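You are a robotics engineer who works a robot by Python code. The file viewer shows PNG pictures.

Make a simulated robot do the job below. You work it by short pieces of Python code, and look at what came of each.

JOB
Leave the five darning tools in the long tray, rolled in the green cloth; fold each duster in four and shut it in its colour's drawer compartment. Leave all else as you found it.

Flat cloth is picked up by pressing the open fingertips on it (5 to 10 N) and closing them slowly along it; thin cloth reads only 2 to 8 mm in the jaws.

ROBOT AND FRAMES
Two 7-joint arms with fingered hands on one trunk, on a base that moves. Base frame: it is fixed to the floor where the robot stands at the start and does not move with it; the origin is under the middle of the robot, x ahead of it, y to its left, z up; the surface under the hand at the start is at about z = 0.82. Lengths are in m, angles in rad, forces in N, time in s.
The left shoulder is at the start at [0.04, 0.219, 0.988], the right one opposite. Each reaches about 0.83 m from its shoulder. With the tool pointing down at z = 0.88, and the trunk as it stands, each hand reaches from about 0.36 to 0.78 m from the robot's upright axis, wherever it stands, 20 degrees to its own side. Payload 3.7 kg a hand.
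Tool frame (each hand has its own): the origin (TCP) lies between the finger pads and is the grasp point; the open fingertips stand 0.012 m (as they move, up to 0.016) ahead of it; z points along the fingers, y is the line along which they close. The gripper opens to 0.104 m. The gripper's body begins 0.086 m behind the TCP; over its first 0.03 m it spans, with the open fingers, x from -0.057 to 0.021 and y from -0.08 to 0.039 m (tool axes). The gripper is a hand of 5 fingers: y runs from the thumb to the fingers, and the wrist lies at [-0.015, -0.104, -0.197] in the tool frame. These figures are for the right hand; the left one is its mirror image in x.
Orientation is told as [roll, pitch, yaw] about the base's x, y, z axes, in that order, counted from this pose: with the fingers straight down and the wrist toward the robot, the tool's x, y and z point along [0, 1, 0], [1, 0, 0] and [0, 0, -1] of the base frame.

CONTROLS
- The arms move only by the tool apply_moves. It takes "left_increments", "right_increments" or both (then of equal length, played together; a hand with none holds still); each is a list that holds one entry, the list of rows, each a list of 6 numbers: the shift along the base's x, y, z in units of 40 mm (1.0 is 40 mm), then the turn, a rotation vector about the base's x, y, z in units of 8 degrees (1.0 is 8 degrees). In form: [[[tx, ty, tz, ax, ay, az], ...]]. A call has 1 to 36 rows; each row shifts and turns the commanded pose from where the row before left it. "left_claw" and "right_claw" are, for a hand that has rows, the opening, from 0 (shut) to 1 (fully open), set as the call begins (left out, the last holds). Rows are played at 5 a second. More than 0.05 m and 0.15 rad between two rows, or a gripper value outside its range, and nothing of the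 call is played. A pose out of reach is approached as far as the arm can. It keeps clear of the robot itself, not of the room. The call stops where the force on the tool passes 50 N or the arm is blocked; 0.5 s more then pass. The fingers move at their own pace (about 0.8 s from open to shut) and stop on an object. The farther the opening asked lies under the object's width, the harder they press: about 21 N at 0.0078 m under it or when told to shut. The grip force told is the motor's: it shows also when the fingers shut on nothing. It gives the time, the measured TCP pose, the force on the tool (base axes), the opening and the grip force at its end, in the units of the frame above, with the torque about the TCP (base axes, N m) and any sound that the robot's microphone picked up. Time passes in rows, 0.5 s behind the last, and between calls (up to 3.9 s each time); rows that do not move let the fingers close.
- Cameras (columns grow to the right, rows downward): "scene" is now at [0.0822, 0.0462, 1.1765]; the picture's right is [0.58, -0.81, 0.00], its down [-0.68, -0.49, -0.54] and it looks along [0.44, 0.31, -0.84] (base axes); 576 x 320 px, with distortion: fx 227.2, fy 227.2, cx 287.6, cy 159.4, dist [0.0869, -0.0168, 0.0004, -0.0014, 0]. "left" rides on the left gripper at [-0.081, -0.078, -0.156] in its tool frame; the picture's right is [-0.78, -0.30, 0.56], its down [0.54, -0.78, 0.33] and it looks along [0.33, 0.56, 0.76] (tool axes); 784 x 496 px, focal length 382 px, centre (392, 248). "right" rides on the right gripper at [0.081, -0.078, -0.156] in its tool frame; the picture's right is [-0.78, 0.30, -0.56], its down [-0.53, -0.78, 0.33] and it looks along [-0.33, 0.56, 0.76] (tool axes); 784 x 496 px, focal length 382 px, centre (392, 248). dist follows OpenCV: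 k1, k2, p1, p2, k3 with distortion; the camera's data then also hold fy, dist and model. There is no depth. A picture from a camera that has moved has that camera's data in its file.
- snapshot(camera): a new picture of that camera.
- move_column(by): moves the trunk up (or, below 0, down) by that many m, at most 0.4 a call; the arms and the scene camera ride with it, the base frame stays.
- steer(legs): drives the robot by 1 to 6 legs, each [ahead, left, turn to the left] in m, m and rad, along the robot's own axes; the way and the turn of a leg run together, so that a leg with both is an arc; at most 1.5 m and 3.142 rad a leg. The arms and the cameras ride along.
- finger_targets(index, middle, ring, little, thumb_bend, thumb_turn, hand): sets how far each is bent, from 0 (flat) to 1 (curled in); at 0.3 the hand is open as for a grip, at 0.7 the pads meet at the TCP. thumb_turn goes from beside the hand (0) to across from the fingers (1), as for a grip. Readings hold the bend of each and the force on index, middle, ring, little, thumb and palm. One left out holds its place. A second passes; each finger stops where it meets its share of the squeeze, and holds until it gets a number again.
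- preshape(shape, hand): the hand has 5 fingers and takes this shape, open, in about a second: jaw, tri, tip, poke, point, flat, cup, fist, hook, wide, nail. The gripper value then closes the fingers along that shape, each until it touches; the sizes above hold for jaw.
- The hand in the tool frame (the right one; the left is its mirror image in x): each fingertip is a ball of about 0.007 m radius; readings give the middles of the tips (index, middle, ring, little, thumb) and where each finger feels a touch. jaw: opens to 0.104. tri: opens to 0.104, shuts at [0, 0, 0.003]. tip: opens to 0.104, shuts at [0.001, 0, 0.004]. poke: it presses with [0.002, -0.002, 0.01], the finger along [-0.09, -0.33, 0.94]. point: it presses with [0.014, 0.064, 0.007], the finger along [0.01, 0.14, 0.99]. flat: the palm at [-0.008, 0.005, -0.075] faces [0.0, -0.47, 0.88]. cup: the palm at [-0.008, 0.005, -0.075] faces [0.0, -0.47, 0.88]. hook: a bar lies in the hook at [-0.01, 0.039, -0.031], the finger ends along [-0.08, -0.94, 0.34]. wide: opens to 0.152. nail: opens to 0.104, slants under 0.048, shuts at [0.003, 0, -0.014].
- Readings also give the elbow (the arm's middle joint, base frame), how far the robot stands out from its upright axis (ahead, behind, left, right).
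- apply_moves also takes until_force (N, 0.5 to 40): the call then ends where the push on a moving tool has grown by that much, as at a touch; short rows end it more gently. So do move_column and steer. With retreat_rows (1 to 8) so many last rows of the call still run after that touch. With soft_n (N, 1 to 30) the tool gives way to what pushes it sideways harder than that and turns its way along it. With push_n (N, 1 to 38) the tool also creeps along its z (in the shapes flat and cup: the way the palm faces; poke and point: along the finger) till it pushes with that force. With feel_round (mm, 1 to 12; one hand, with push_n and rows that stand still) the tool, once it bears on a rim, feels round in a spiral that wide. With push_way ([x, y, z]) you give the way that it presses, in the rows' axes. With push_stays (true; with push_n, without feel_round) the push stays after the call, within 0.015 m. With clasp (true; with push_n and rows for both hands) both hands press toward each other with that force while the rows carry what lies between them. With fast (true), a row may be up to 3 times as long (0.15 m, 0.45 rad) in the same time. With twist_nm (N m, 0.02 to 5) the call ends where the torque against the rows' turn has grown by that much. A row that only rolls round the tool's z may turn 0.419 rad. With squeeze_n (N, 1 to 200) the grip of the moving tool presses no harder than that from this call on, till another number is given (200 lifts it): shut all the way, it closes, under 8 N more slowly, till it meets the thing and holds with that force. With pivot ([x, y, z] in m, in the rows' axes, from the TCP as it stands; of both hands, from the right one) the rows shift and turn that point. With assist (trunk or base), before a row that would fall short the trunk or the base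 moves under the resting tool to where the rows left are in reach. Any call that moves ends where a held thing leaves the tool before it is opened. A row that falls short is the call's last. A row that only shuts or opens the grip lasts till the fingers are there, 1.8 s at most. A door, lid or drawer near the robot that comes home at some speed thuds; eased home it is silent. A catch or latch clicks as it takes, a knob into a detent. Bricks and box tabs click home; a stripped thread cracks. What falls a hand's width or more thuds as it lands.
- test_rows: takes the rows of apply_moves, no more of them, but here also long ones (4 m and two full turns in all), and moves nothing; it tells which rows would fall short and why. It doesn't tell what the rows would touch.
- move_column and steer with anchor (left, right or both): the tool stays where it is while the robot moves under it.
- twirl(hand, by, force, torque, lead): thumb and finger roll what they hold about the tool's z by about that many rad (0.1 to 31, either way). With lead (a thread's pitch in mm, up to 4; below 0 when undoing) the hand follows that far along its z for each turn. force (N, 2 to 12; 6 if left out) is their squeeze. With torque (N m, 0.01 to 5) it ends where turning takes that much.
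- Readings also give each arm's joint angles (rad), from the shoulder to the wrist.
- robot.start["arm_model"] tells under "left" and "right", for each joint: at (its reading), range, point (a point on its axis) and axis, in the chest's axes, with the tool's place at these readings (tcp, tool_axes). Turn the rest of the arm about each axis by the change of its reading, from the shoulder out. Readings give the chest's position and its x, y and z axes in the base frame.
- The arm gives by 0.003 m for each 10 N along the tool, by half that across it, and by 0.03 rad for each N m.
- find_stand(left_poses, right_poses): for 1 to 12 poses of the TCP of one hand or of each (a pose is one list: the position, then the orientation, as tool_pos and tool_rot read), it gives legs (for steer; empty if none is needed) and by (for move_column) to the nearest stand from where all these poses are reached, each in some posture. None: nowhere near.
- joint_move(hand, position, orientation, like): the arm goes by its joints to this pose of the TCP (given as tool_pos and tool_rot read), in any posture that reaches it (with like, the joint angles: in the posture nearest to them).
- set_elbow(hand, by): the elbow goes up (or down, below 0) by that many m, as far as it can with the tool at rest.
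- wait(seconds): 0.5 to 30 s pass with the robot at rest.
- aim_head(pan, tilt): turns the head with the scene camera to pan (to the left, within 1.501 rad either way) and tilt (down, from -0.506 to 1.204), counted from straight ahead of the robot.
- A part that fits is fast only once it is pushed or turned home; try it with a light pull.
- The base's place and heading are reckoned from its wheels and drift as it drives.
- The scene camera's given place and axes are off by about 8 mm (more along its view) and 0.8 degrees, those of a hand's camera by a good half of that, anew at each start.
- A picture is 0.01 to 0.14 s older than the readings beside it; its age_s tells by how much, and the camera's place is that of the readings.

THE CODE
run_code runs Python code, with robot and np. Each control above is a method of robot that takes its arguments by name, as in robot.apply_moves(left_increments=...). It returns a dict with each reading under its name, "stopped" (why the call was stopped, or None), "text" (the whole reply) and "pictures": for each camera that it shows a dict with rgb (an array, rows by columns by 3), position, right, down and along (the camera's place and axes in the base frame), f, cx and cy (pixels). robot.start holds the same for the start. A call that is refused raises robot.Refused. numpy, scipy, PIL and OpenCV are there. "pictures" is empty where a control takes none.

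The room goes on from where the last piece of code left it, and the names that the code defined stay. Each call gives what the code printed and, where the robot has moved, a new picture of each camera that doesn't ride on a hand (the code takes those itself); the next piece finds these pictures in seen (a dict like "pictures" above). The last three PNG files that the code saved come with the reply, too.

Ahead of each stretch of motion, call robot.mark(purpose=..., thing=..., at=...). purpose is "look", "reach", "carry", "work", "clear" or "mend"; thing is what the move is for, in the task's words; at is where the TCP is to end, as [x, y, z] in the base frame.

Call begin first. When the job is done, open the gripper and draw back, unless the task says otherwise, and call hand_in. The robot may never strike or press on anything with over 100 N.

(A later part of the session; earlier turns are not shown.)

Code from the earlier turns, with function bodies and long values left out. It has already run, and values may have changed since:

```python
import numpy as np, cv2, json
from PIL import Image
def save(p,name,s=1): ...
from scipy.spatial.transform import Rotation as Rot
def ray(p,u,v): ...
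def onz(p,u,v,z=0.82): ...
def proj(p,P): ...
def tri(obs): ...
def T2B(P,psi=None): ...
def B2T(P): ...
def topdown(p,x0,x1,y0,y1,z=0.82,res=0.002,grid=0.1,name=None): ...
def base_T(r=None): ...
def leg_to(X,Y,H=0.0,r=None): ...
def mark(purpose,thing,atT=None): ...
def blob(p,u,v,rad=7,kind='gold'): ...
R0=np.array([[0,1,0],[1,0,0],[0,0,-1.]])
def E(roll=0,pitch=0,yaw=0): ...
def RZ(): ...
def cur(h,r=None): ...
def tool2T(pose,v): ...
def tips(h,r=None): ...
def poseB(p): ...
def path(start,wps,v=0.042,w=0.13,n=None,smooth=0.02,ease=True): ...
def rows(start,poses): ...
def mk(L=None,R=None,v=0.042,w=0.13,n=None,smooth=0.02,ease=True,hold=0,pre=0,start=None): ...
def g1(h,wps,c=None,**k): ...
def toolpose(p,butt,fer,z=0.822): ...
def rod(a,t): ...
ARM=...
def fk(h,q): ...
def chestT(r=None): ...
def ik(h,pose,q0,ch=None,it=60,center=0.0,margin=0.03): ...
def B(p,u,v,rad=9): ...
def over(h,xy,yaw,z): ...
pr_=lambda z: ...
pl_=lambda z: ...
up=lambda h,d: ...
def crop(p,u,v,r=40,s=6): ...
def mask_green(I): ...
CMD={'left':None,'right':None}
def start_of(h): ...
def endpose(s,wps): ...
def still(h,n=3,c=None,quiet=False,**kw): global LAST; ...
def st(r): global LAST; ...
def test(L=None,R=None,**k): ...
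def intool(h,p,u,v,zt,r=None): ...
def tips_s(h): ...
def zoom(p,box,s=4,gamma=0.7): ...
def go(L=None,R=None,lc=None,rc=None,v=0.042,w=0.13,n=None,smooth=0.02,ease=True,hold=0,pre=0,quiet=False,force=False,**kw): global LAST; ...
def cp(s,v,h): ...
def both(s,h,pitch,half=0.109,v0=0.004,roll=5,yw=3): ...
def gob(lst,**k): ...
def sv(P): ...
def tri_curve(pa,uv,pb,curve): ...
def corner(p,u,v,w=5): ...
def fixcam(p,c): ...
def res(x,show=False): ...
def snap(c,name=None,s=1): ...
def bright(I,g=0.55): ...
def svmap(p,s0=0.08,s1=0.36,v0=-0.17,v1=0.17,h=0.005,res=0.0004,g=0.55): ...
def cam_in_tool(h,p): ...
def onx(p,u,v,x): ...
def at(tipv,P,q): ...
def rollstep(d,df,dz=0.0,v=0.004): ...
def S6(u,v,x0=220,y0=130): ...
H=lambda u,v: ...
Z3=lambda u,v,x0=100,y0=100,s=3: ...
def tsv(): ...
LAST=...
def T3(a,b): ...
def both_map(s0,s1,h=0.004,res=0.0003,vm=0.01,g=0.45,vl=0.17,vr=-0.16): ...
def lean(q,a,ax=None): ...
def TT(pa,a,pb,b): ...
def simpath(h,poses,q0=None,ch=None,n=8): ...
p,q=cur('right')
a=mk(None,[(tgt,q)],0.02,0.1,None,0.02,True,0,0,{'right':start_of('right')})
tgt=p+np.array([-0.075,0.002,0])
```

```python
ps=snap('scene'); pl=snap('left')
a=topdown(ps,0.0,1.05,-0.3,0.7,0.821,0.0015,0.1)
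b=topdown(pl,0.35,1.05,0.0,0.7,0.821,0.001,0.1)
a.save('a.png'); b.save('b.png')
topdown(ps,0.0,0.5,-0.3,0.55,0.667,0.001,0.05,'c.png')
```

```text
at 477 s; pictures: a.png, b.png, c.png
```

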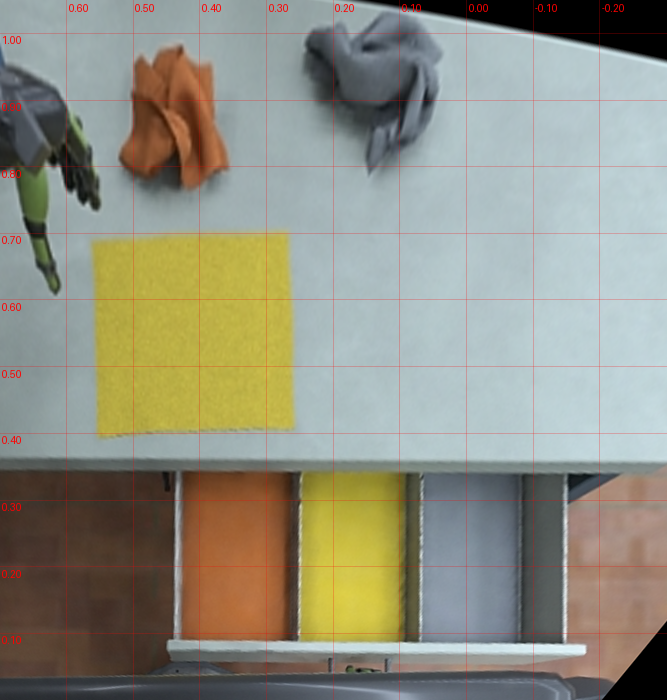

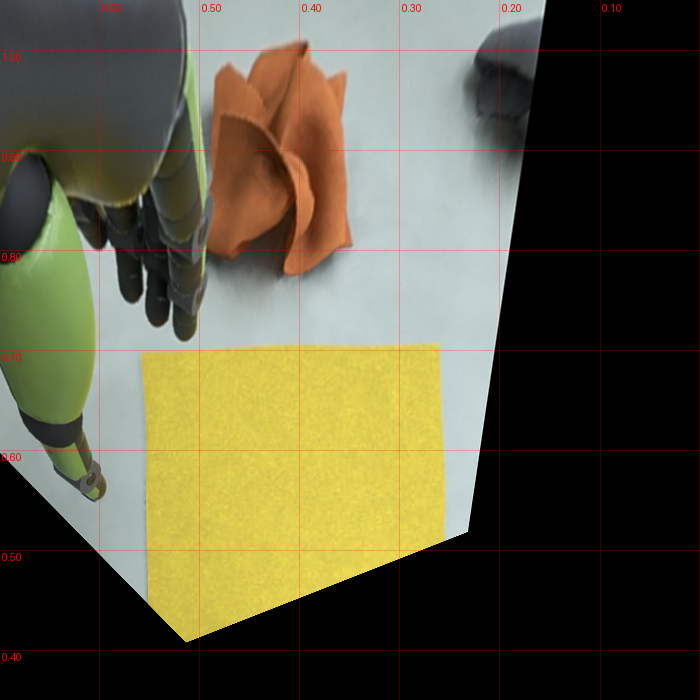

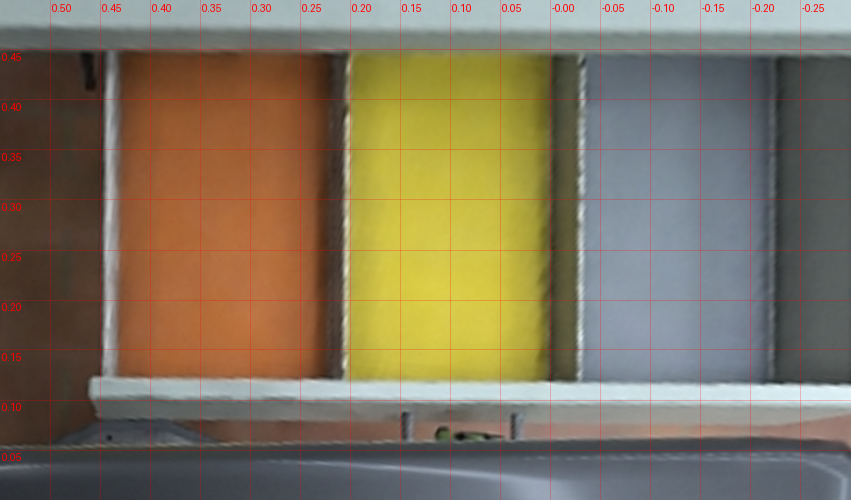

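```python
ZT=0.8195
qR=E(0,-1.3,1.5); qL=E(0,-1.3,1.5)
Rw=[(np.array([0.010,0.125,0.740]),E(0,-65,0)),(np.array([0.015,0.13,0.86]),E(0,-55,0)),(np.array([0.28,0.20,0.93]),E(0,-20,0)),(np.array([0.557,0.288,0.885]),qR)]
q1=simpath('right',Rw)
simpath('left',[(np.array([0.551,0.522,0.885]),qL)])
a=mk(None,Rw,0.042,0.13,None,0.02,True,0,0); print(len(a['right_increments'][0])); print(robot.test_rows(**a)['text'])
print(ARM['right']['rg'])
for X in(0.46,0.5,0.54):
    for yaw in(90,70,50):
        q,e,pts=ik('right',(np.array([X,0.406,0.835]),E(0,-1.3,yaw)),q1,it=100); q2,e2,_=ik('right',(np.array([X,0.406,1.0]),E(0,-1.3,yaw)),q,it=100)
        print(X,yaw,np.round(q,2),round(e,4),round(e2,4),np.round(pts[3],2))
for P,qq in[([0.36,0.105,0.84],E(0,-1.3,0)),([0.30,0.105,0.82],E(0,-1.3,0)),([0.22,0.105,0.70],E(0,-15,0)),([0.24,0.105,0.70],E(0,0,0)),([0.24,0.03,0.70],E(0,-20,90))]:
    q,e,pts=ik('right',(np.array(P),qq),q1,it=100); print(P,np.round(q,2),round(e,4),np.round(pts[3],2),np.round(pts[5],2))
```

```text
[0.01  0.125 0.74 ] [-0.99 -0.06  0.38  1.51 -0.19  1.3   0.39] 0.0 elbow [-0.33  0.21  0.98]
[0.015 0.13  0.86 ] [-1.12 -0.37  0.7   2.16 -0.63  1.07  0.95] 0.0408 elbow [-0.34  0.31  1.02]
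[0.28 0.2  0.93] [-0.06 -0.07  0.14  2.48 -2.83  1.55  2.97] 0.0947 elbow [-0.07  0.22  0.85]
[0.557 0.288 0.885] [ 0.82 -0.02 -0.18  1.23 -2.83  1.33  2.97] 0.1299 elbow [0.17 0.22 0.97]
[0.551 0.522 0.885] [ 1.06  0.24 -0.91  1.16  0.47 -1.27  0.72] 0.0 elbow [0.21 0.7  1.03]
20
right hand would fall short: row 8, 9, 10, 11, 12, 13, 14, 15 (row 8: joint 4 at its end (1 is at the shoulder); short by 0.036 m and 0.07 rad; another posture of the arm reaches the last pose; with assist the robot looks for a place from which the rows are in reach)
right fingertips at the last pose, as now bent (base frame): [[0.394, 0.496, 0.879], [0.396, 0.479, 0.882], [0.407, 0.465, 0.885], [0.418, 0.453, 0.896], [0.388, 0.488, 0.882]]
[[-1.1519  2.9671]
 [-0.4014  2.5656]
 [-2.5656  2.5656]
 [ 0.0349  2.5133]
 [-2.8623  2.8623]
 [-2.0071  2.0071]
 [-3.002   3.002 ]]
0.46 90 [ 1.14  0.21 -1.12  0.86 -1.52  1.22  2.02] 0.0 0.0 [0.22 0.16 1.05]
0.46 70 [ 0.95  0.24 -0.86  1.14 -1.95  1.18  2.49] 0.0 0.0 [0.19 0.14 1.  ]
0.46 50 [ 0.72  0.08 -0.49  1.33 -2.5   1.32  2.77] 0.0 0.0 [0.15 0.19 0.94]
0.5 90 [ 1.27 -0.03 -1.05  0.29 -1.49  1.28  1.71] 0.0 0.0 [0.23 0.23 1.08]
0.5 70 [ 1.12  0.18 -1.03  0.84 -1.73  1.08  2.34] 0.0 0.0 [0.22 0.16 1.04]
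0.5 50 [ 0.87  0.09 -0.6   1.09 -2.37  1.19  2.74] 0.0 0.0 [0.18 0.19 0.98]
0.54 90 [ 1.32 -0.13 -0.85  0.06 -1.67  1.3   1.58] 0.0381 0.0282 [0.23 0.26 1.1 ]
0.54 70 [ 1.3  -0.1  -1.    0.13 -1.56  1.08  1.92] 0.0001 0.713 [0.23 0.25 1.1 ]
0.54 50 [ 1.08  0.09 -0.85  0.77 -2.09  1.01  2.67] 0.0 0.0 [0.21 0.19 1.03]
[0.36, 0.105, 0.84] [ 0.21  0.19  0.26  1.99 -2.83  1.58  2.97] 0.0133 [0.01 0.14 0.87] [0.25 0.09 1.03]
[0.3, 0.105, 0.82] [ 0.03  0.11  0.36  2.16 -2.83  1.57  2.91] 0.0059 [-0.04  0.16  0.85] [0.19 0.09 1.01]
[0.22, 0.105, 0.7] [-0.4  -0.17  0.55  2.04 -2.49  0.87  2.37] 0.0 [-0.18  0.25  0.87] [0.07 0.09 0.86]
[0.24, 0.105, 0.7] [-0.21 -0.11  0.5   2.02 -2.83  1.22  2.61] 0.0 [-0.12  0.23  0.86] [0.14 0.09 0.9 ]
[0.24, 0.03, 0.7] [ 0.43  0.99 -0.8   0.89 -0.89  1.48  0.99] 0.0 [ 0.02 -0.05  1.  ] [ 0.25 -0.14  0.85]
at 477 s; pictures: scene
```

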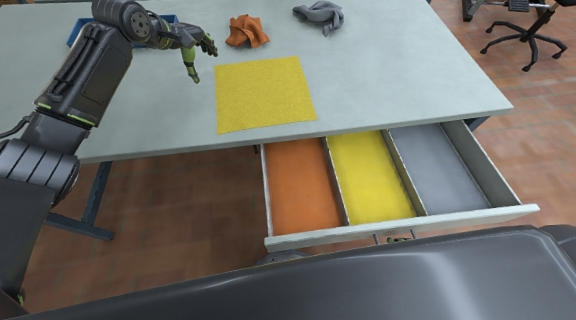

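```python
def fkT(h,q,ch=None):
    ch=chestT() if ch is None else ch; Rc=rod([0,0,1],ch[3]); x,R,pts,axs=fk(h,q)
    return Rc@x+ch[:3], Rot.from_matrix(Rc@R@R0.T), pts@Rc.T+ch[:3]
qa=np.array(LAST['right_joint angles']); print(qa, fkT('right',qa)[0], fkT('right',qa)[1].as_euler('xyz',degrees=True))
qa1,e,_=ik('right',Rw[0],qa,it=20)
qc,e,pts=ik('right',Rw[-1],[1.06,0.24,-0.91,1.16,0.47,-1.27,0.72],it=80); print('qc',np.round(qc,2),e,np.round(pts[3],2))
for P,qq in [([0.015,0.09,0.85],E(0,-70,10)),([0.02,0.06,0.86],E(0,-65,20)),([0.03,0.05,0.88],E(0,-60,25))]:
    qb,e,pts=ik('right',(np.array(P),qq),qa1,it=40); print(P,np.round(qb,2),round(e,4),np.round(pts[3],2))
for t in np.linspace(0,1,11):
    q=qb+(qc-qb)*t; P,Q,pts=fkT('right',q); print(np.round(q,2),np.round(P,3),np.round(Q.as_euler('xyz',degrees=True)),np.round(pts[3],2))
```

```text
[-0.904 -0.026  0.34   1.477 -0.18   1.244  0.351] [0.0446 0.1259 0.7232] [ -0.379  -65.1386   0.4995]
qc [ 1.1   0.35 -0.98  1.17  0.61 -1.19  0.65] 3.337884398624344e-16 [0.21 0.11 1.04]
[0.015, 0.09, 0.85] [-0.95 -0.22  0.84  1.82 -0.5   1.42  0.98] 0.0 [-0.32  0.26  0.97]
[0.02, 0.06, 0.86] [-0.84 -0.11  1.03  1.8  -0.66  1.51  1.26] 0.0 [-0.3   0.22  0.95]
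[0.03, 0.05, 0.88] [-0.79 -0.06  1.12  1.87 -0.76  1.53  1.44] 0.0 [-0.29  0.2   0.94]
[-0.79 -0.06  1.12  1.87 -0.76  1.53  1.44] [0.03 0.05 0.88] [  0. -60.  25.] [-0.29  0.2   0.94]
[-0.6  -0.01  0.91  1.8  -0.62  1.26  1.36] [0.135 0.036 0.89 ] [ 24. -75.  -6.] [-0.24  0.19  0.9 ]
[-0.41  0.03  0.7   1.73 -0.49  0.99  1.29] [0.235 0.032 0.9  ] [ 76. -72. -61.] [-0.18  0.18  0.87]
[-0.22  0.07  0.49  1.66 -0.35  0.71  1.21] [0.335 0.049 0.908] [ 88. -61. -74.] [-0.12  0.17  0.86]
[-0.04  0.11  0.28  1.59 -0.21  0.44  1.13] [0.428 0.093 0.916] [ 85. -51. -68.] [-0.06  0.16  0.85]
[ 0.15  0.15  0.07  1.52 -0.08  0.17  1.05] [0.506 0.16  0.923] [ 76. -43. -56.] [-0.    0.16  0.86]
[ 0.34  0.19 -0.14  1.45  0.06 -0.1   0.97] [0.559 0.236 0.926] [ 65. -37. -41.] [0.05 0.15 0.88]
[ 0.53  0.23 -0.35  1.38  0.2  -0.38  0.89] [0.584 0.302 0.919] [ 50. -32. -24.] [0.1  0.14 0.91]
[ 0.72  0.27 -0.56  1.31  0.33 -0.65  0.81] [0.587 0.338 0.903] [ 33. -24. -10.] [0.15 0.13 0.95]
[ 0.91  0.31 -0.77  1.24  0.47 -0.92  0.73] [0.576 0.333 0.887] [ 16. -13.  -1.] [0.18 0.12 0.99]
[ 1.1   0.35 -0.98  1.17  0.61 -1.19  0.65] [0.557 0.288 0.885] [ 0. -1.  2.] [0.21 0.11 1.04]
at 477 s; pictures: none, as the robot has not moved
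```

```python
from scipy.optimize import minimize
def bez(qs,t):
    qs=[np.array(q,float) for q in qs]
    while len(qs)>1: qs=[a+(b-a)*t for a,b in zip(qs[:-1],qs[1:])]
    return qs[0]
def optpath(h,q0,q1,pen,n=14,ch=None):
    rg=ARM[h]['rg']
    def cost(x):
        qs=[q0,x[:7],x[7:],q1]; Q=[bez(qs,t) for t in np.linspace(0,1,n+1)]; F=[fkT(h,q,ch) for q in Q]; c=0
        for i in range(n):
            c+=np.sum((F[i+1][0]-F[i][0])**2)+(0.25*(F[i+1][1]*F[i][1].inv()).magnitude())**2+0.01*np.sum((Q[i+1]-Q[i])**2)
        c*=n
        for q,f in zip(Q[1:-1],F[1:-1]): c+=pen(*f)+10*np.sum(np.maximum(0,rg[:,0]+0.08-q)**2+np.maximum(0,q-rg[:,1]+0.08)**2)
        return c
    x0=np.r_[q0+(q1-q0)/3,q0+2*(q1-q0)/3]
    r=minimize(cost,x0,method='L-BFGS-B',options=dict(maxiter=40))
    return [q0,r.x[:7],r.x[7:],q1]
qb,e,pts=ik('right',(np.array([0.015,0.085,0.85]),E(0,-70,10)),qa1,it=40)
def pen(P,Q,pts):
    c=200*max(0,min(0.90,0.85+0.5*(P[0]-0.015),0.885+0.4*abs(0.557-P[0]))-P[2])**2
    c+=100*max(0,0.88-pts[3][2])**2+100*max(0,0.89-pts[5][2])**2*(pts[5][0]>-0.05)+100*max(0,pts[3][1]-0.22)**2
    return c
B=optpath('right',qb,qc,pen)
for t in np.linspace(0,1,11):
    q=bez(B,t); P,Q,pts=fkT('right',q); print(np.round(q,2),np.round(P,3),np.round(Q.as_euler('xyz',degrees=True)),np.round(pts[3],2),np.round(pts[5],2))
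Rw2=[Rw[0]]+[fkT('right',bez(B,t))[:2] for t in np.linspace(0,1,11)]
a=mk(None,Rw2,0.042,0.13,None,0.02,True,0,0); print(len(a['right_increments'][0])); print(robot.test_rows(**a)['text'])
```

```text
[-0.93 -0.21  0.86  1.81 -0.51  1.42  1.  ] [0.015 0.085 0.85 ] [ -0. -70.  10.] [-0.32  0.26  0.97] [-0.2   0.03  0.82]
[-1.06 -0.05  0.66  2.02 -0.39  1.09  0.9 ] [0.069 0.093 0.88 ] [ -1. -67.  12.] [-0.34  0.21  1.  ] [-0.15  0.03  0.86]
[-1.06  0.11  0.49  2.18 -0.3   0.74  0.81] [0.133 0.113 0.897] [  6. -65.   5.] [-0.34  0.16  1.  ] [-0.08  0.06  0.89]
[-0.95  0.25  0.34  2.29 -0.21  0.38  0.73] [0.195 0.137 0.905] [ 12. -61.  -1.] [-0.31  0.12  0.97] [-0.02  0.09  0.91]
[-0.75  0.37  0.2   2.33 -0.12  0.02  0.66] [0.253 0.16  0.906] [ 13. -55.  -3.] [-0.26  0.09  0.94] [0.04 0.11 0.93]
[-0.49  0.46  0.06  2.32 -0.04 -0.32  0.6 ] [0.309 0.18  0.903] [ 12. -48.  -2.] [-0.19  0.06  0.91] [0.1  0.13 0.95]
[-0.18  0.52 -0.1   2.23  0.06 -0.63  0.57] [0.366 0.197 0.9  ] [  9. -41.   1.] [-0.1   0.05  0.89] [0.16 0.15 0.98]
[ 0.16  0.55 -0.27  2.08  0.16 -0.88  0.55] [0.423 0.213 0.9  ] [  6. -32.   3.] [-0.01  0.04  0.9 ] [0.23 0.17 1.01]
[ 0.49  0.53 -0.47  1.85  0.29 -1.07  0.56] [0.476 0.234 0.9  ] [  4. -22.   4.] [0.08 0.05 0.93] [0.31 0.19 1.04]
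[ 0.82  0.47 -0.7   1.55  0.43 -1.18  0.59] [0.521 0.263 0.897] [  2. -11.   5.] [0.15 0.07 0.98] [0.38 0.23 1.07]
[ 1.1   0.35 -0.98  1.17  0.61 -1.19  0.65] [0.557 0.288 0.885] [ 0. -1.  2.] [0.21 0.11 1.04] [0.45 0.27 1.08]
21
every row is in reach
right fingertips at the last pose, as now bent (base frame): [[0.394, 0.496, 0.879], [0.397, 0.479, 0.882], [0.407, 0.465, 0.885], [0.418, 0.453, 0.896], [0.388, 0.488, 0.882]]
at 477 s; pictures: scene
```

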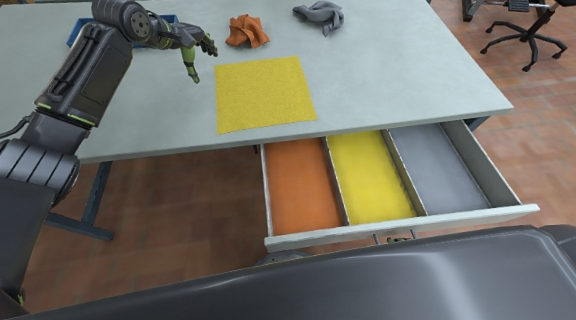

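```python
mark('reach','yellow duster',[0.557,0.288,0.885])
CMD['right']=None; CMD['left']=None
r=go(L=[(np.array([0.551,0.522,0.885]),qL)],R=Rw2,lc=0.42,rc=0.42,pre=3)
print(r['right_joint angles'],r['left_joint angles'],chestT())
pl=snap('left','l.png'); pr=snap('right','r.png')
a=topdown(pl,0.36,0.76,0.2,0.6,0.821,0.0007,0.05); b=topdown(pr,0.36,0.76,0.2,0.6,0.821,0.0007,0.05)
Image.fromarray(np.hstack([np.array(a),np.array(b)])).save('a.png')
```

```text
t=484.4 stop=None
 l T[0.5529 0.5216 0.8868] e[ 0.2 -1.2  1.5] F[0.2 0.5 0.6] w=0.0429 g=0.0 ff=[0.1, 0.0, 0.0, 0.0, 0.0, 0.0]
 r T[0.5585 0.2863 0.8844] e[-0.2 -1.1  1.3] F[-0.3  0.7 -0.3] w=0.0440 g=0.1 ff=[0.0, 0.1, 0.1, 0.0, 0.0, 0.0]
[0.958, 0.225, -0.641, 1.175, 0.374, -1.297, 0.464] [1.052, 0.225, -0.878, 1.168, 0.438, -1.295, 0.7] [-0.1078  0.4222  1.1682  0.003 ]
at 484 s; pictures: scene, l.png, r.png, a.png
```

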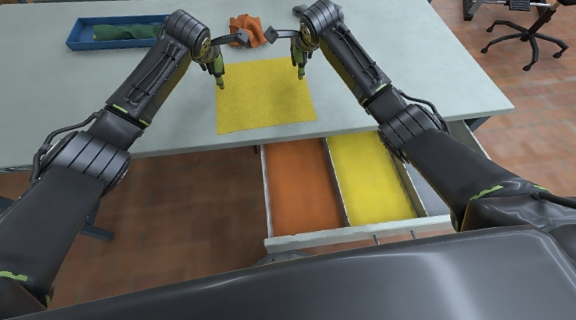

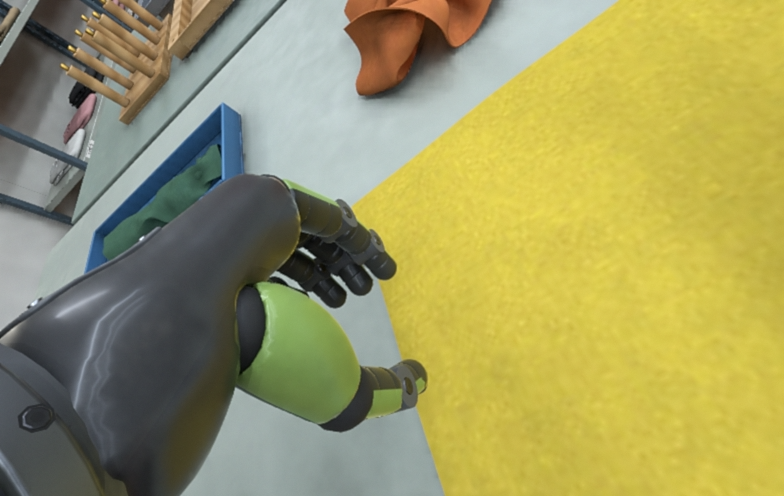

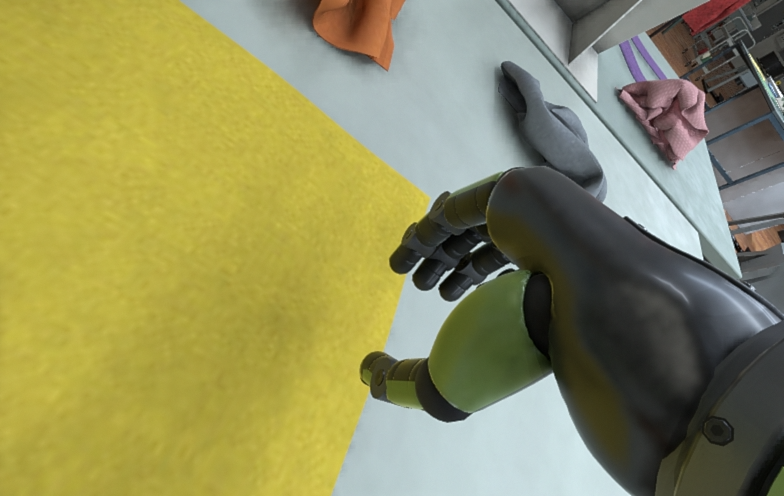

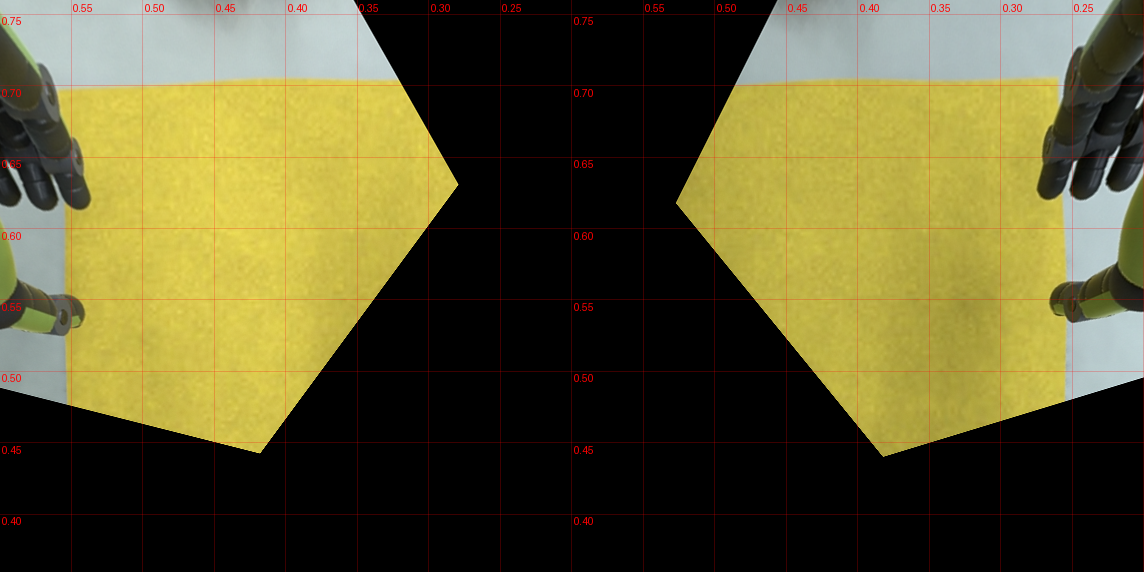

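```python
PL=np.array([0.5495,0.520,ZT+0.015]); PR=np.array([0.5565,0.290,ZT+0.015])
mark('reach','yellow duster',PR)
go(L=[(PL,qL)],R=[(PR,qR)],v=0.02,quiet=True)
mark('work','yellow duster',PR)
still('both',6,push_n=8)
still('both',10,c=0,push_n=7,squeeze_n=7.6)
pl=snap('left','l.png'); pr=snap('right','r.png')
```

```text
t=487.8 stop=None
 l T[0.5506 0.5197 0.8329] e[ 0.1 -1.2  1.4] F[0.3 0.1 6. ] w=0.0434 g=0.0 ff=[0.1, 0.1, 0.1, 0.0, 0.4, 0.0]
 r T[0.5577 0.2884 0.8325] e[-0.1 -1.   1.4] F[-0.2 -0.5  6.6] w=0.0440 g=0.2 ff=[0.0, 0.0, 0.0, 0.0, 0.1, 0.0]
t=490.9 stop=None
 l T[0.5528 0.5189 0.8332] e[ 0.1 -1.6  1.3] F[-0.6 -1.   7.1] w=0.0000 g=7.2 ff=[0.1, 0.0, 0.0, 0.0, 0.1, 0.0]
 r T[0.5569 0.289  0.8332] e[-0.1 -1.4  1.6] F[-0.6  0.8  6.8] w=0.0000 g=7.8 ff=[0.0, 0.0, 0.1, 0.1, 0.0, 0.0]
at 491 s; pictures: scene, l.png, r.png
```

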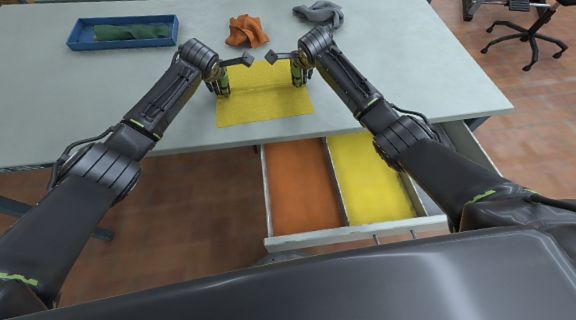

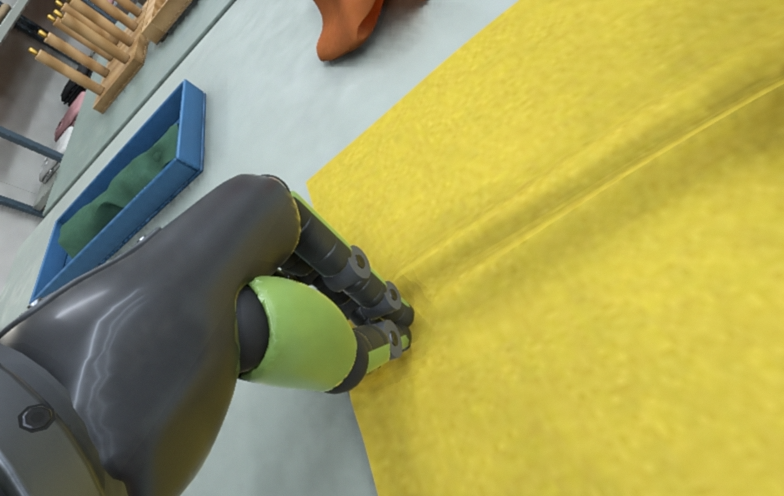

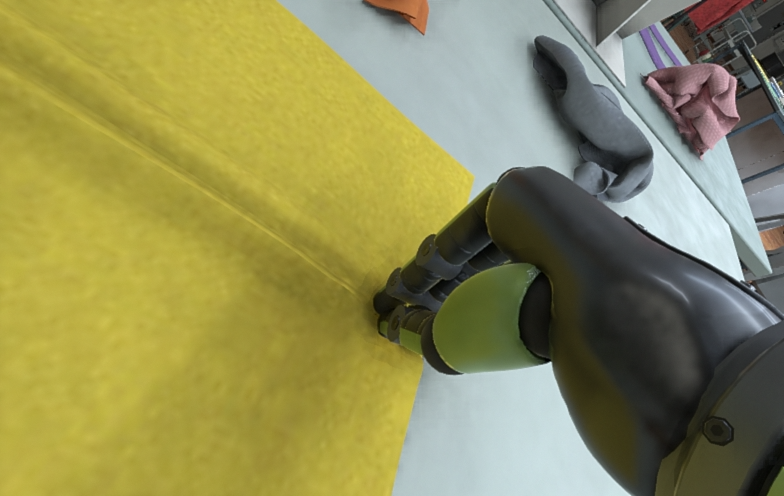

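```python
mark('work','yellow duster',[0.557,0.289,0.99])
go(L=[(np.array([0.551,0.520,0.865]),qL)],R=[(np.array([0.557,0.289,0.865]),qR)],v=0.012)
pl=snap('left','l.png'); pr=snap('right','r.png')
```

```text
t=492.4 stop=None
 l T[0.5491 0.5208 0.8603] e[-0.2 -1.   1.8] F[0.  0.1 0.4] w=0.0000 g=7.6 ff=[0.0, 0.0, 0.0, 0.0, 0.1, 0.0]
 r T[0.5572 0.2882 0.8602] e[-0.2 -1.2  1.3] F[ 0.4  0.5 -0.4] w=0.0000 g=7.2 ff=[0.0, 0.0, 0.0, 0.0, 0.0, 0.0]
at 492 s; pictures: scene, l.png, r.png
```

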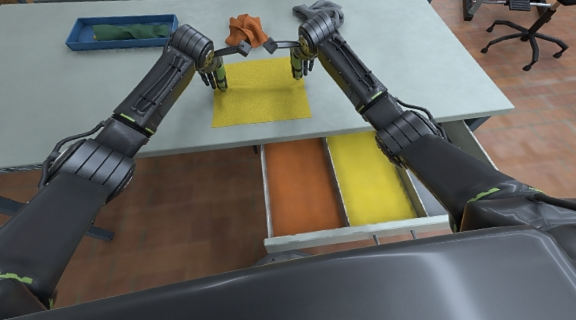

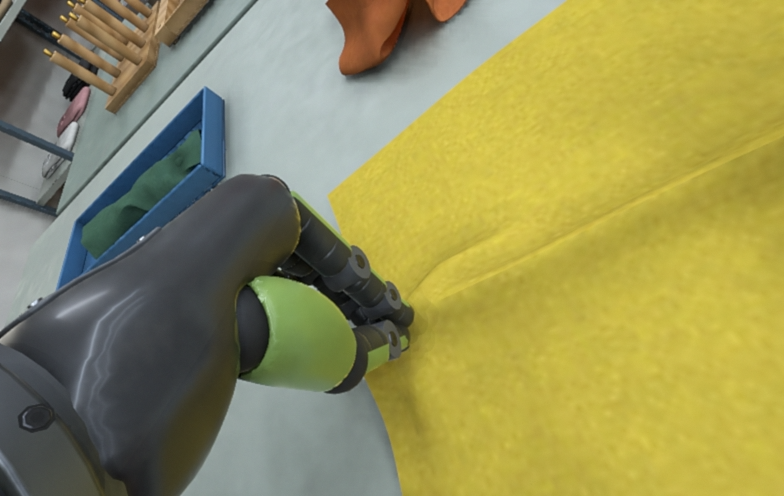

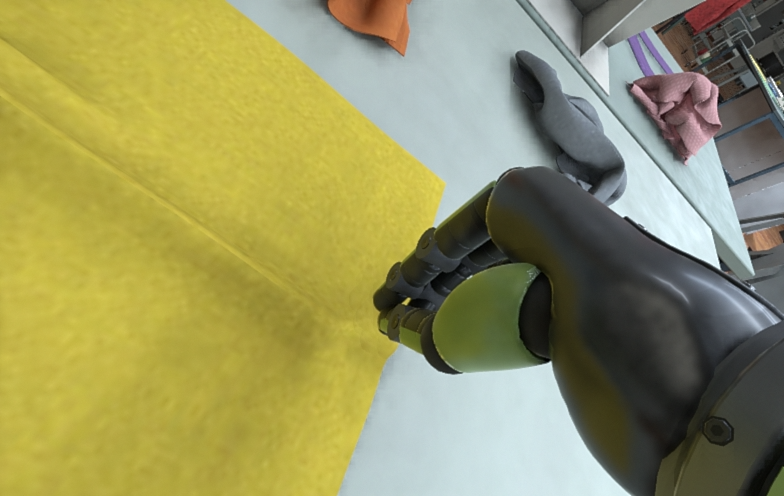

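```python
ps=snap('scene')
def enh(p,box,s=3,name=None):
    im=p['rgb'][box[1]:box[3],box[0]:box[2]].astype(np.float32)
    im=cv2.resize(im,None,fx=s,fy=s,interpolation=cv2.INTER_CUBIC)
    g=cv2.GaussianBlur(im,(0,0),s*1.0); lo=cv2.GaussianBlur(im,(0,0),s*18)
    o=np.clip(im*0.3+g*0.7+(g-lo)*1.6,0,255).astype(np.uint8); I=Image.fromarray(o)
    if name: I.save(name)
    return I
enh(pl,(300,150,620,450),3,'a.png'); enh(pr,(150,150,470,450),3,'b.png')
a=topdown(pl,0.36,0.76,0.2,0.6,0.821,0.0007,0.05); b=topdown(pr,0.36,0.76,0.2,0.6,0.821,0.0007,0.05); c=topdown(ps,0.36,0.76,0.2,0.6,0.821,0.0007,0.05)
Image.fromarray(np.hstack([np.array(a),np.array(b),np.array(c)])).save('c.png')
print(LAST['right_fingertips'],LAST['left_fingertips'])
```

```text
[[0.0069, 0.0047, 0.0036], [-0.0113, 0.002, 0.0037], [-0.0284, 0.0039, 0.0007], [-0.0419, 0.0057, -0.0143], [0.0004, -0.0025, 0.0021]] [[-0.0058, -0.0016, 0.0038], [0.0115, 0.0019, 0.0043], [0.0265, -0.0001, 0.0014], [0.0428, 0.0014, -0.0121], [0.0006, -0.0079, 0.0029]]
at 492 s; pictures: a.png, b.png, c.png
```

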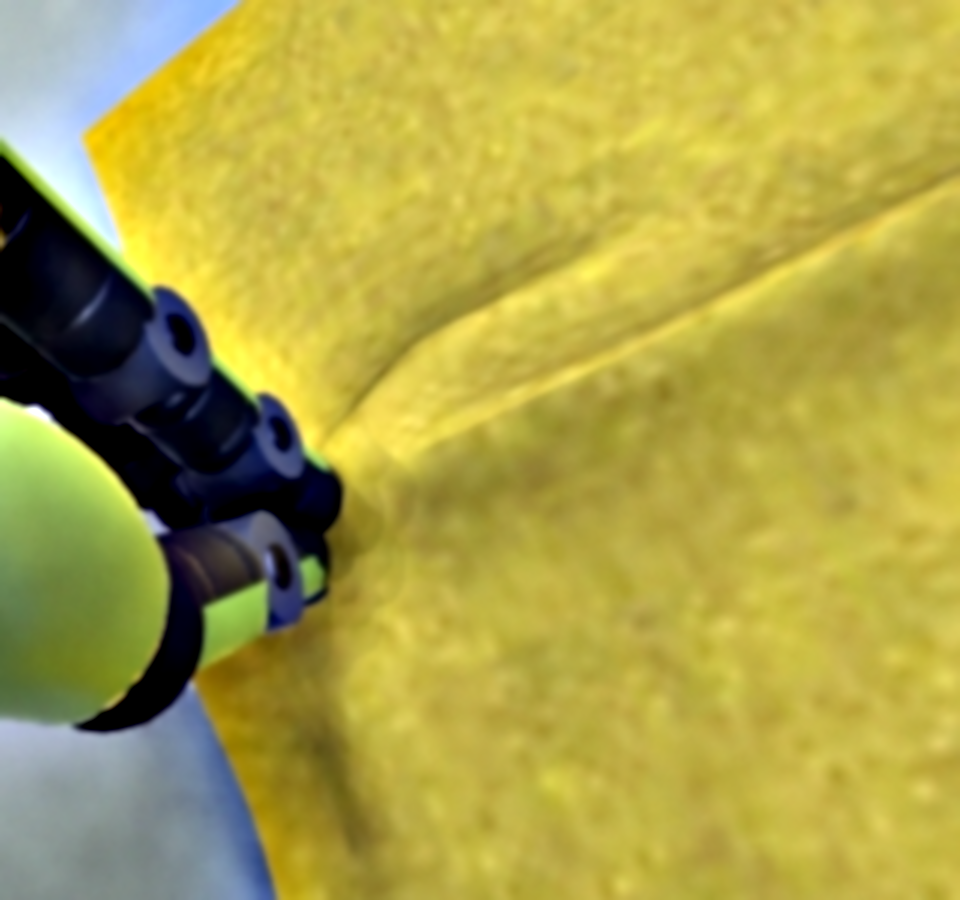

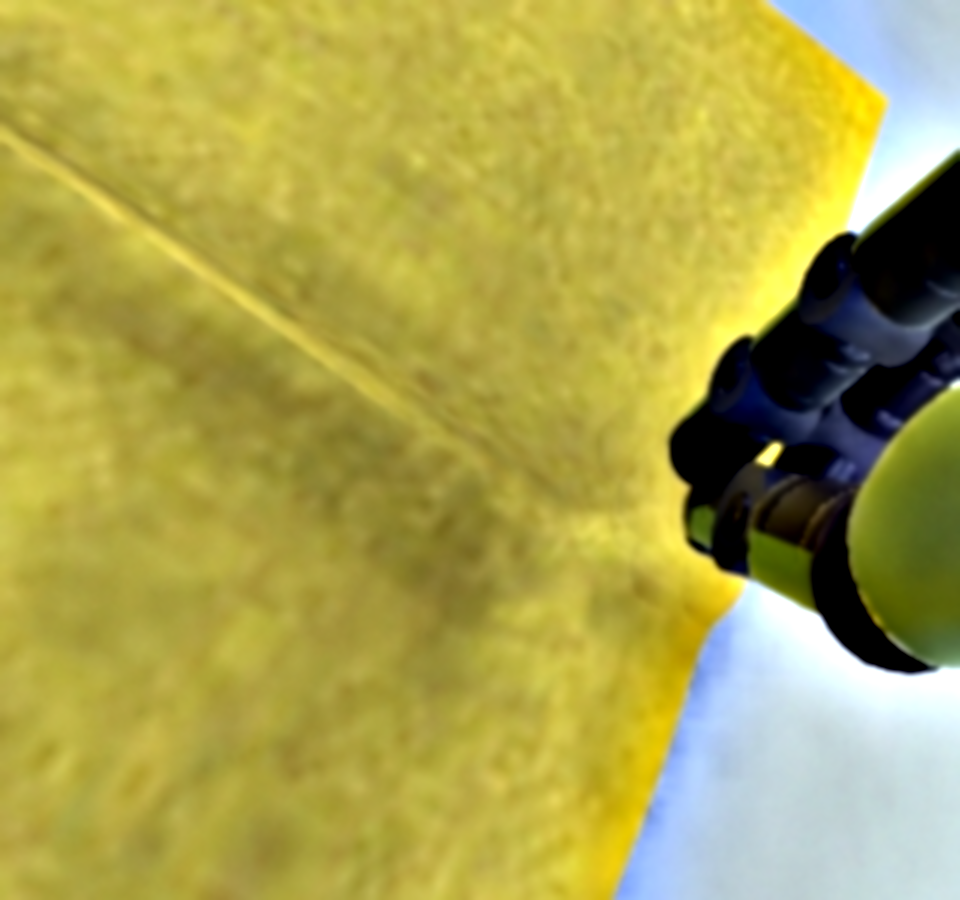

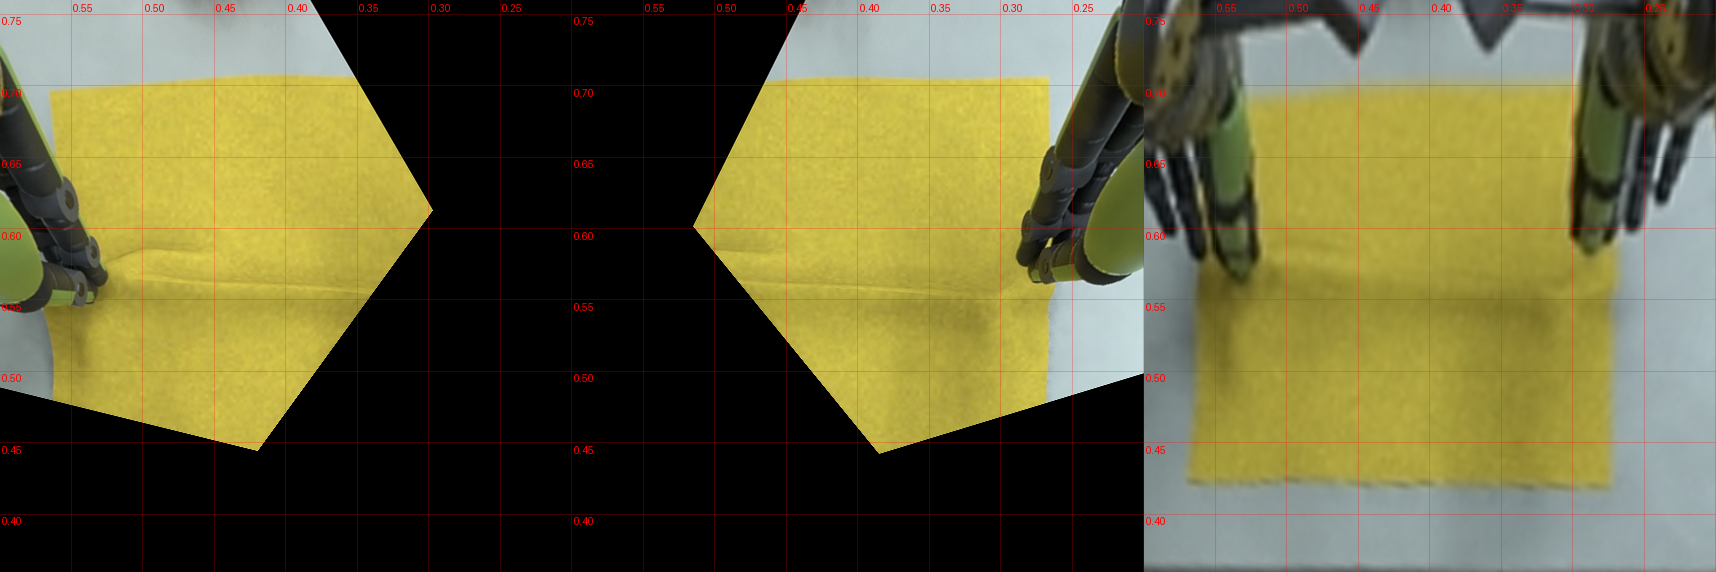

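```python
PR=np.array([0.5555,0.315,ZT+0.015])
mark('mend','yellow duster',PR)
go(R=[(np.array([0.556,0.305,0.858]),qR),(PR+[0,0,0.012],qR),(PR,qR)],rc=0.40,v=0.012,smooth=0.008,quiet=True)
still('right',6,push_n=8)
pr0=snap('right','a.png')
still('right',10,c=0,push_n=7,squeeze_n=7.6)
pr1=snap('right','b.png')
go(R=[(np.array([0.556,0.315,0.865]),qR)],v=0.012)
pr=snap('right','r.png'); pl=snap('left')
```

```text
t=495.6 stop=None
 l T[0.5489 0.5217 0.8608] e[-0.2 -1.   1.8] F[-0.  -0.1 -0.2] w=0.0000 g=7.3 ff=[0.0, 0.0, 0.0, 0.1, 0.0, 0.1]
 r T[0.5564 0.3146 0.832 ] e[ 0.3 -1.   1.4] F[-0.8 -1.   7.6] w=0.0430 g=0.1 ff=[0.0, 0.0, 0.0, 0.1, 0.0, 0.0]
t=498.7 stop=None
 l T[0.549  0.5222 0.8606] e[-0.2 -1.   1.8] F[-0.2 -0.  -0. ] w=0.0000 g=7.7 ff=[0.0, 0.1, 0.1, 0.1, 0.1, 0.1]
 r T[0.5554 0.3165 0.8339] e[ 0.3 -1.4  1.5] F[-0.6 -0.1  6.8] w=0.0000 g=7.3 ff=[0.0, 0.0, 0.1, 0.0, 0.0, 0.0]
t=499.9 stop=None
 l T[0.5492 0.5218 0.8605] e[-0.2 -1.   1.8] F[-0.3  0.   1. ] w=0.0000 g=8.0 ff=[0.1, 0.0, 0.0, 0.0, 0.0, 0.0]
 r T[0.5546 0.3135 0.8589] e[-0.3 -0.9  1.4] F[-0.7  0.4 -0.1] w=0.0000 g=7.8 ff=[0.1, 0.0, 0.0, 0.0, 0.1, 0.0]
at 500 s; pictures: scene, a.png, b.png, r.png
```

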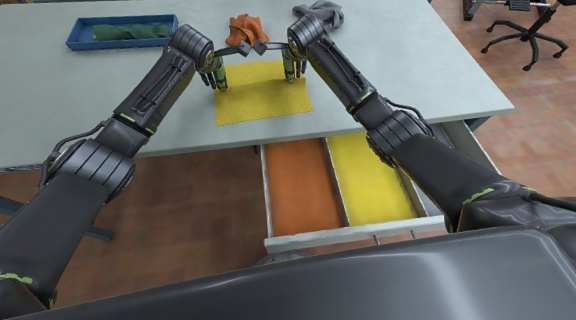

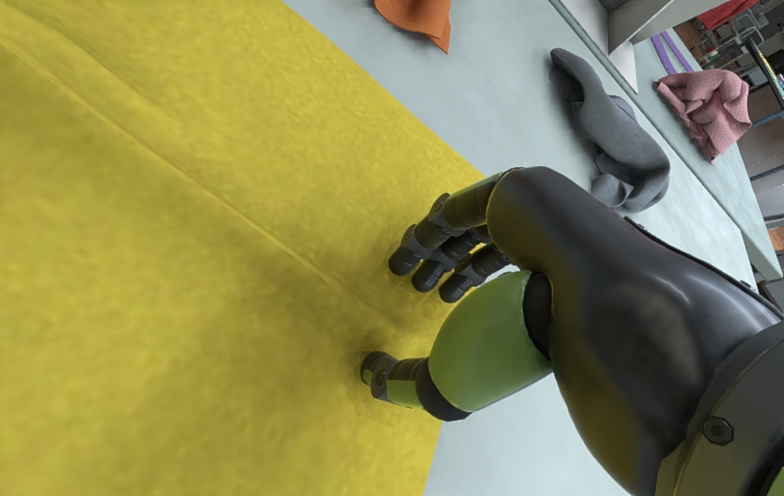

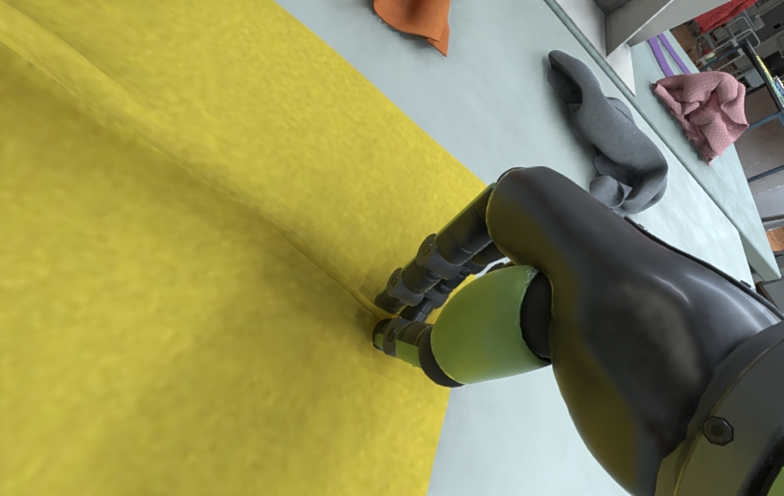

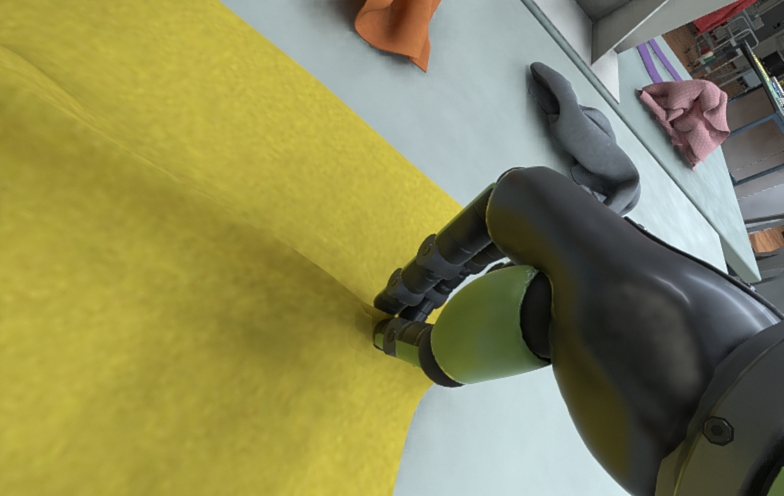

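```python
save(pl,'a.png')
mark('work','yellow duster',[0.557,0.313,0.99])
go(L=[(np.array([0.550,0.522,0.905]),qL)],R=[(np.array([0.556,0.313,0.905]),qR)],v=0.014)
pl=snap('left','l.png'); pr=snap('right','r.png')
```

```text
t=502.0 stop=None
 l T[0.5491 0.5233 0.9007] e[-0.3 -1.   1.8] F[-1.  -0.8 -0.2] w=0.0000 g=7.7 ff=[0.1, 0.1, 0.0, 0.0, 0.0, 0.0]
 r T[0.5559 0.3119 0.8997] e[-0.2 -0.9  1.4] F[-0.1  0.6 -0.2] w=0.0000 g=7.9 ff=[0.0, 0.0, 0.0, 0.0, 0.0, 0.1]
at 503 s; pictures: scene, a.png, l.png, r.png
```

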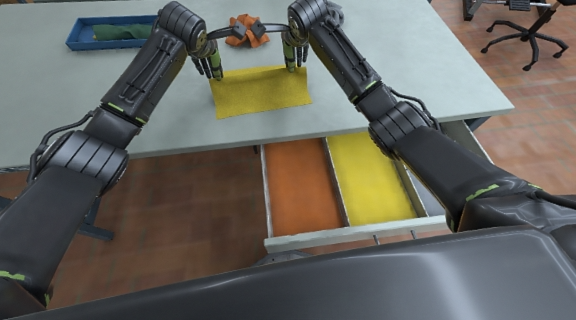

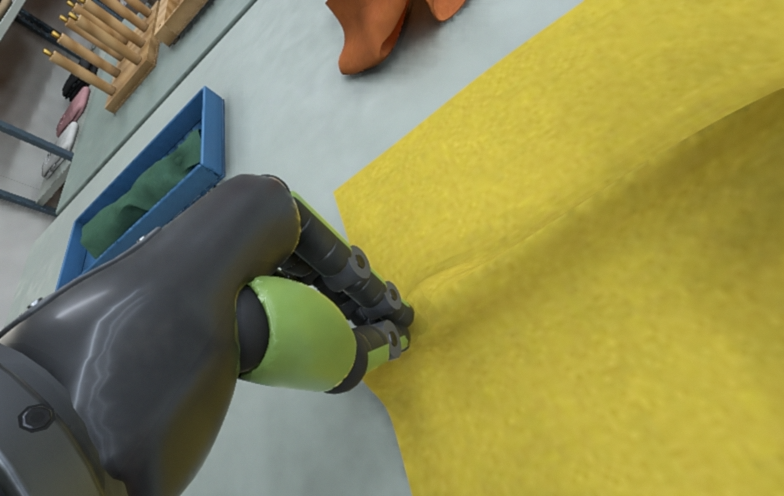

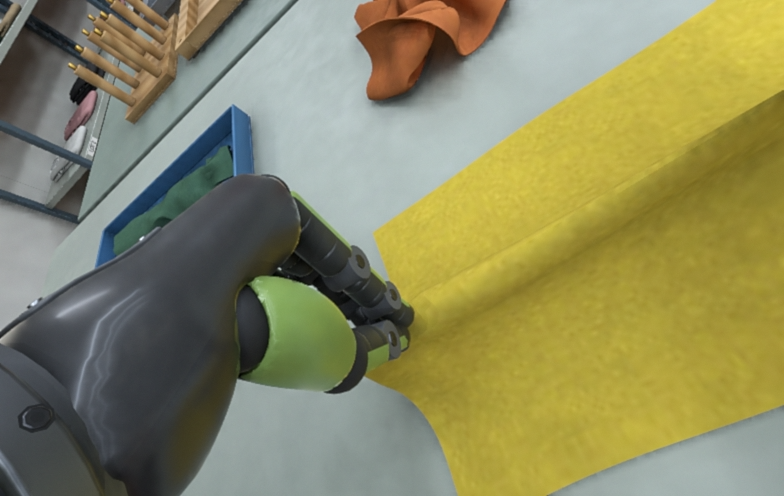

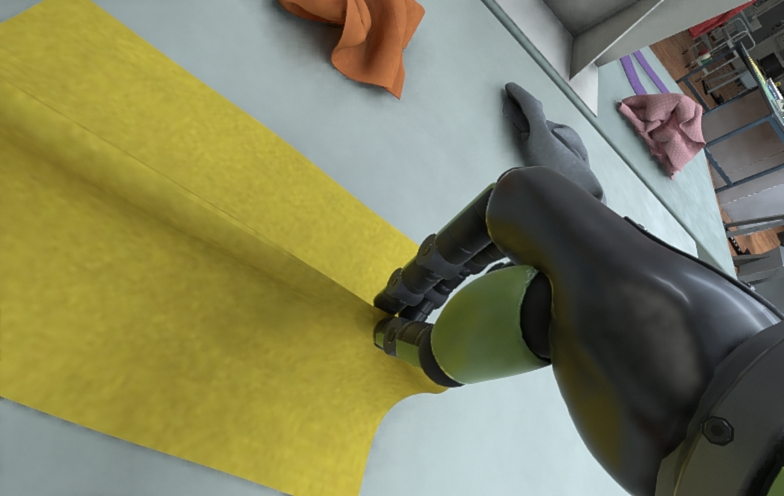

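```python
a=topdown(pl,0.40,0.72,0.2,0.6,0.821,0.0006,0.05); b=topdown(pr,0.40,0.72,0.2,0.6,0.821,0.0006,0.05)
Image.fromarray(np.hstack([np.array(a),np.array(b)])).save('c.png')
```

```text
at 503 s; pictures: c.png
```

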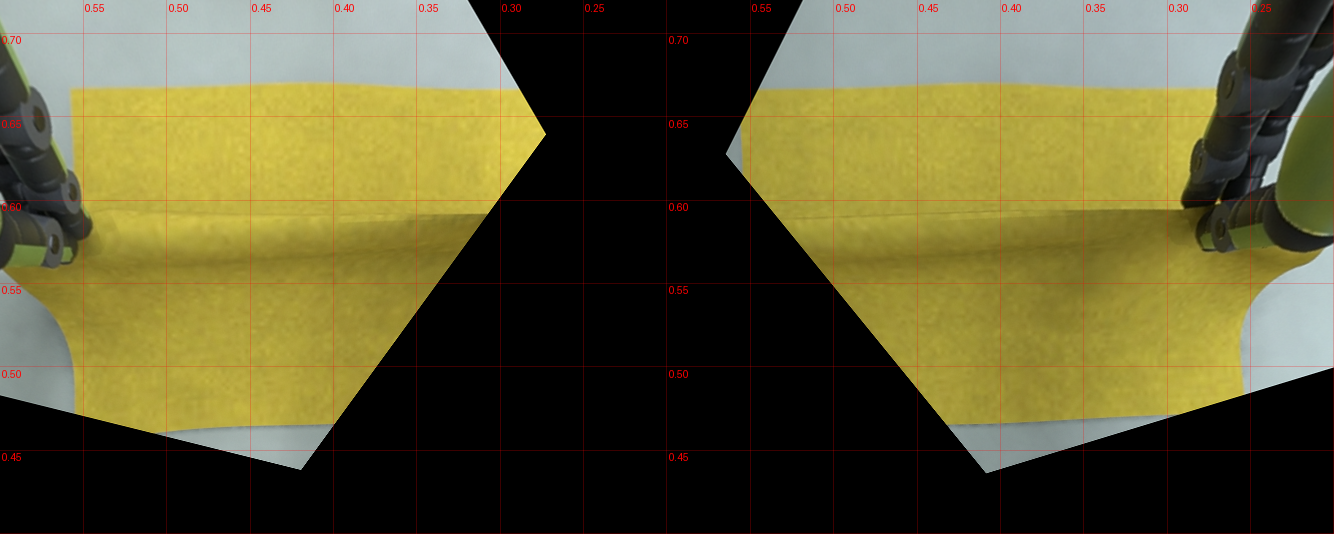

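```python
go(L=[(np.array([0.552,0.522,0.995]),qL)],R=[(np.array([0.556,0.313,0.995]),qR)],v=0.018,hold=1)
pl=snap('left','l.png'); pr=snap('right','r.png'); ps=snap('scene'); zoom(ps,(170,0,360,140),5).save('a.png') if zoom(ps,(170,0,360,140),5) is not None else None
```

```text
t=504.9 stop=None
 l T[0.5514 0.5214 0.9914] e[-0.3 -1.   1.8] F[-0.3 -0.3 -0.3] w=0.0000 g=8.0 ff=[0.0, 0.0, 0.1, 0.0, 0.0, 0.0]
 r T[0.5557 0.3119 0.9896] e[-0.2 -0.9  1.4] F[ 0.1  0.3 -0.2] w=0.0000 g=7.7 ff=[0.0, 0.0, 0.0, 0.1, 0.0, 0.0]
at 506 s; pictures: scene, l.png, r.png, a.png
```

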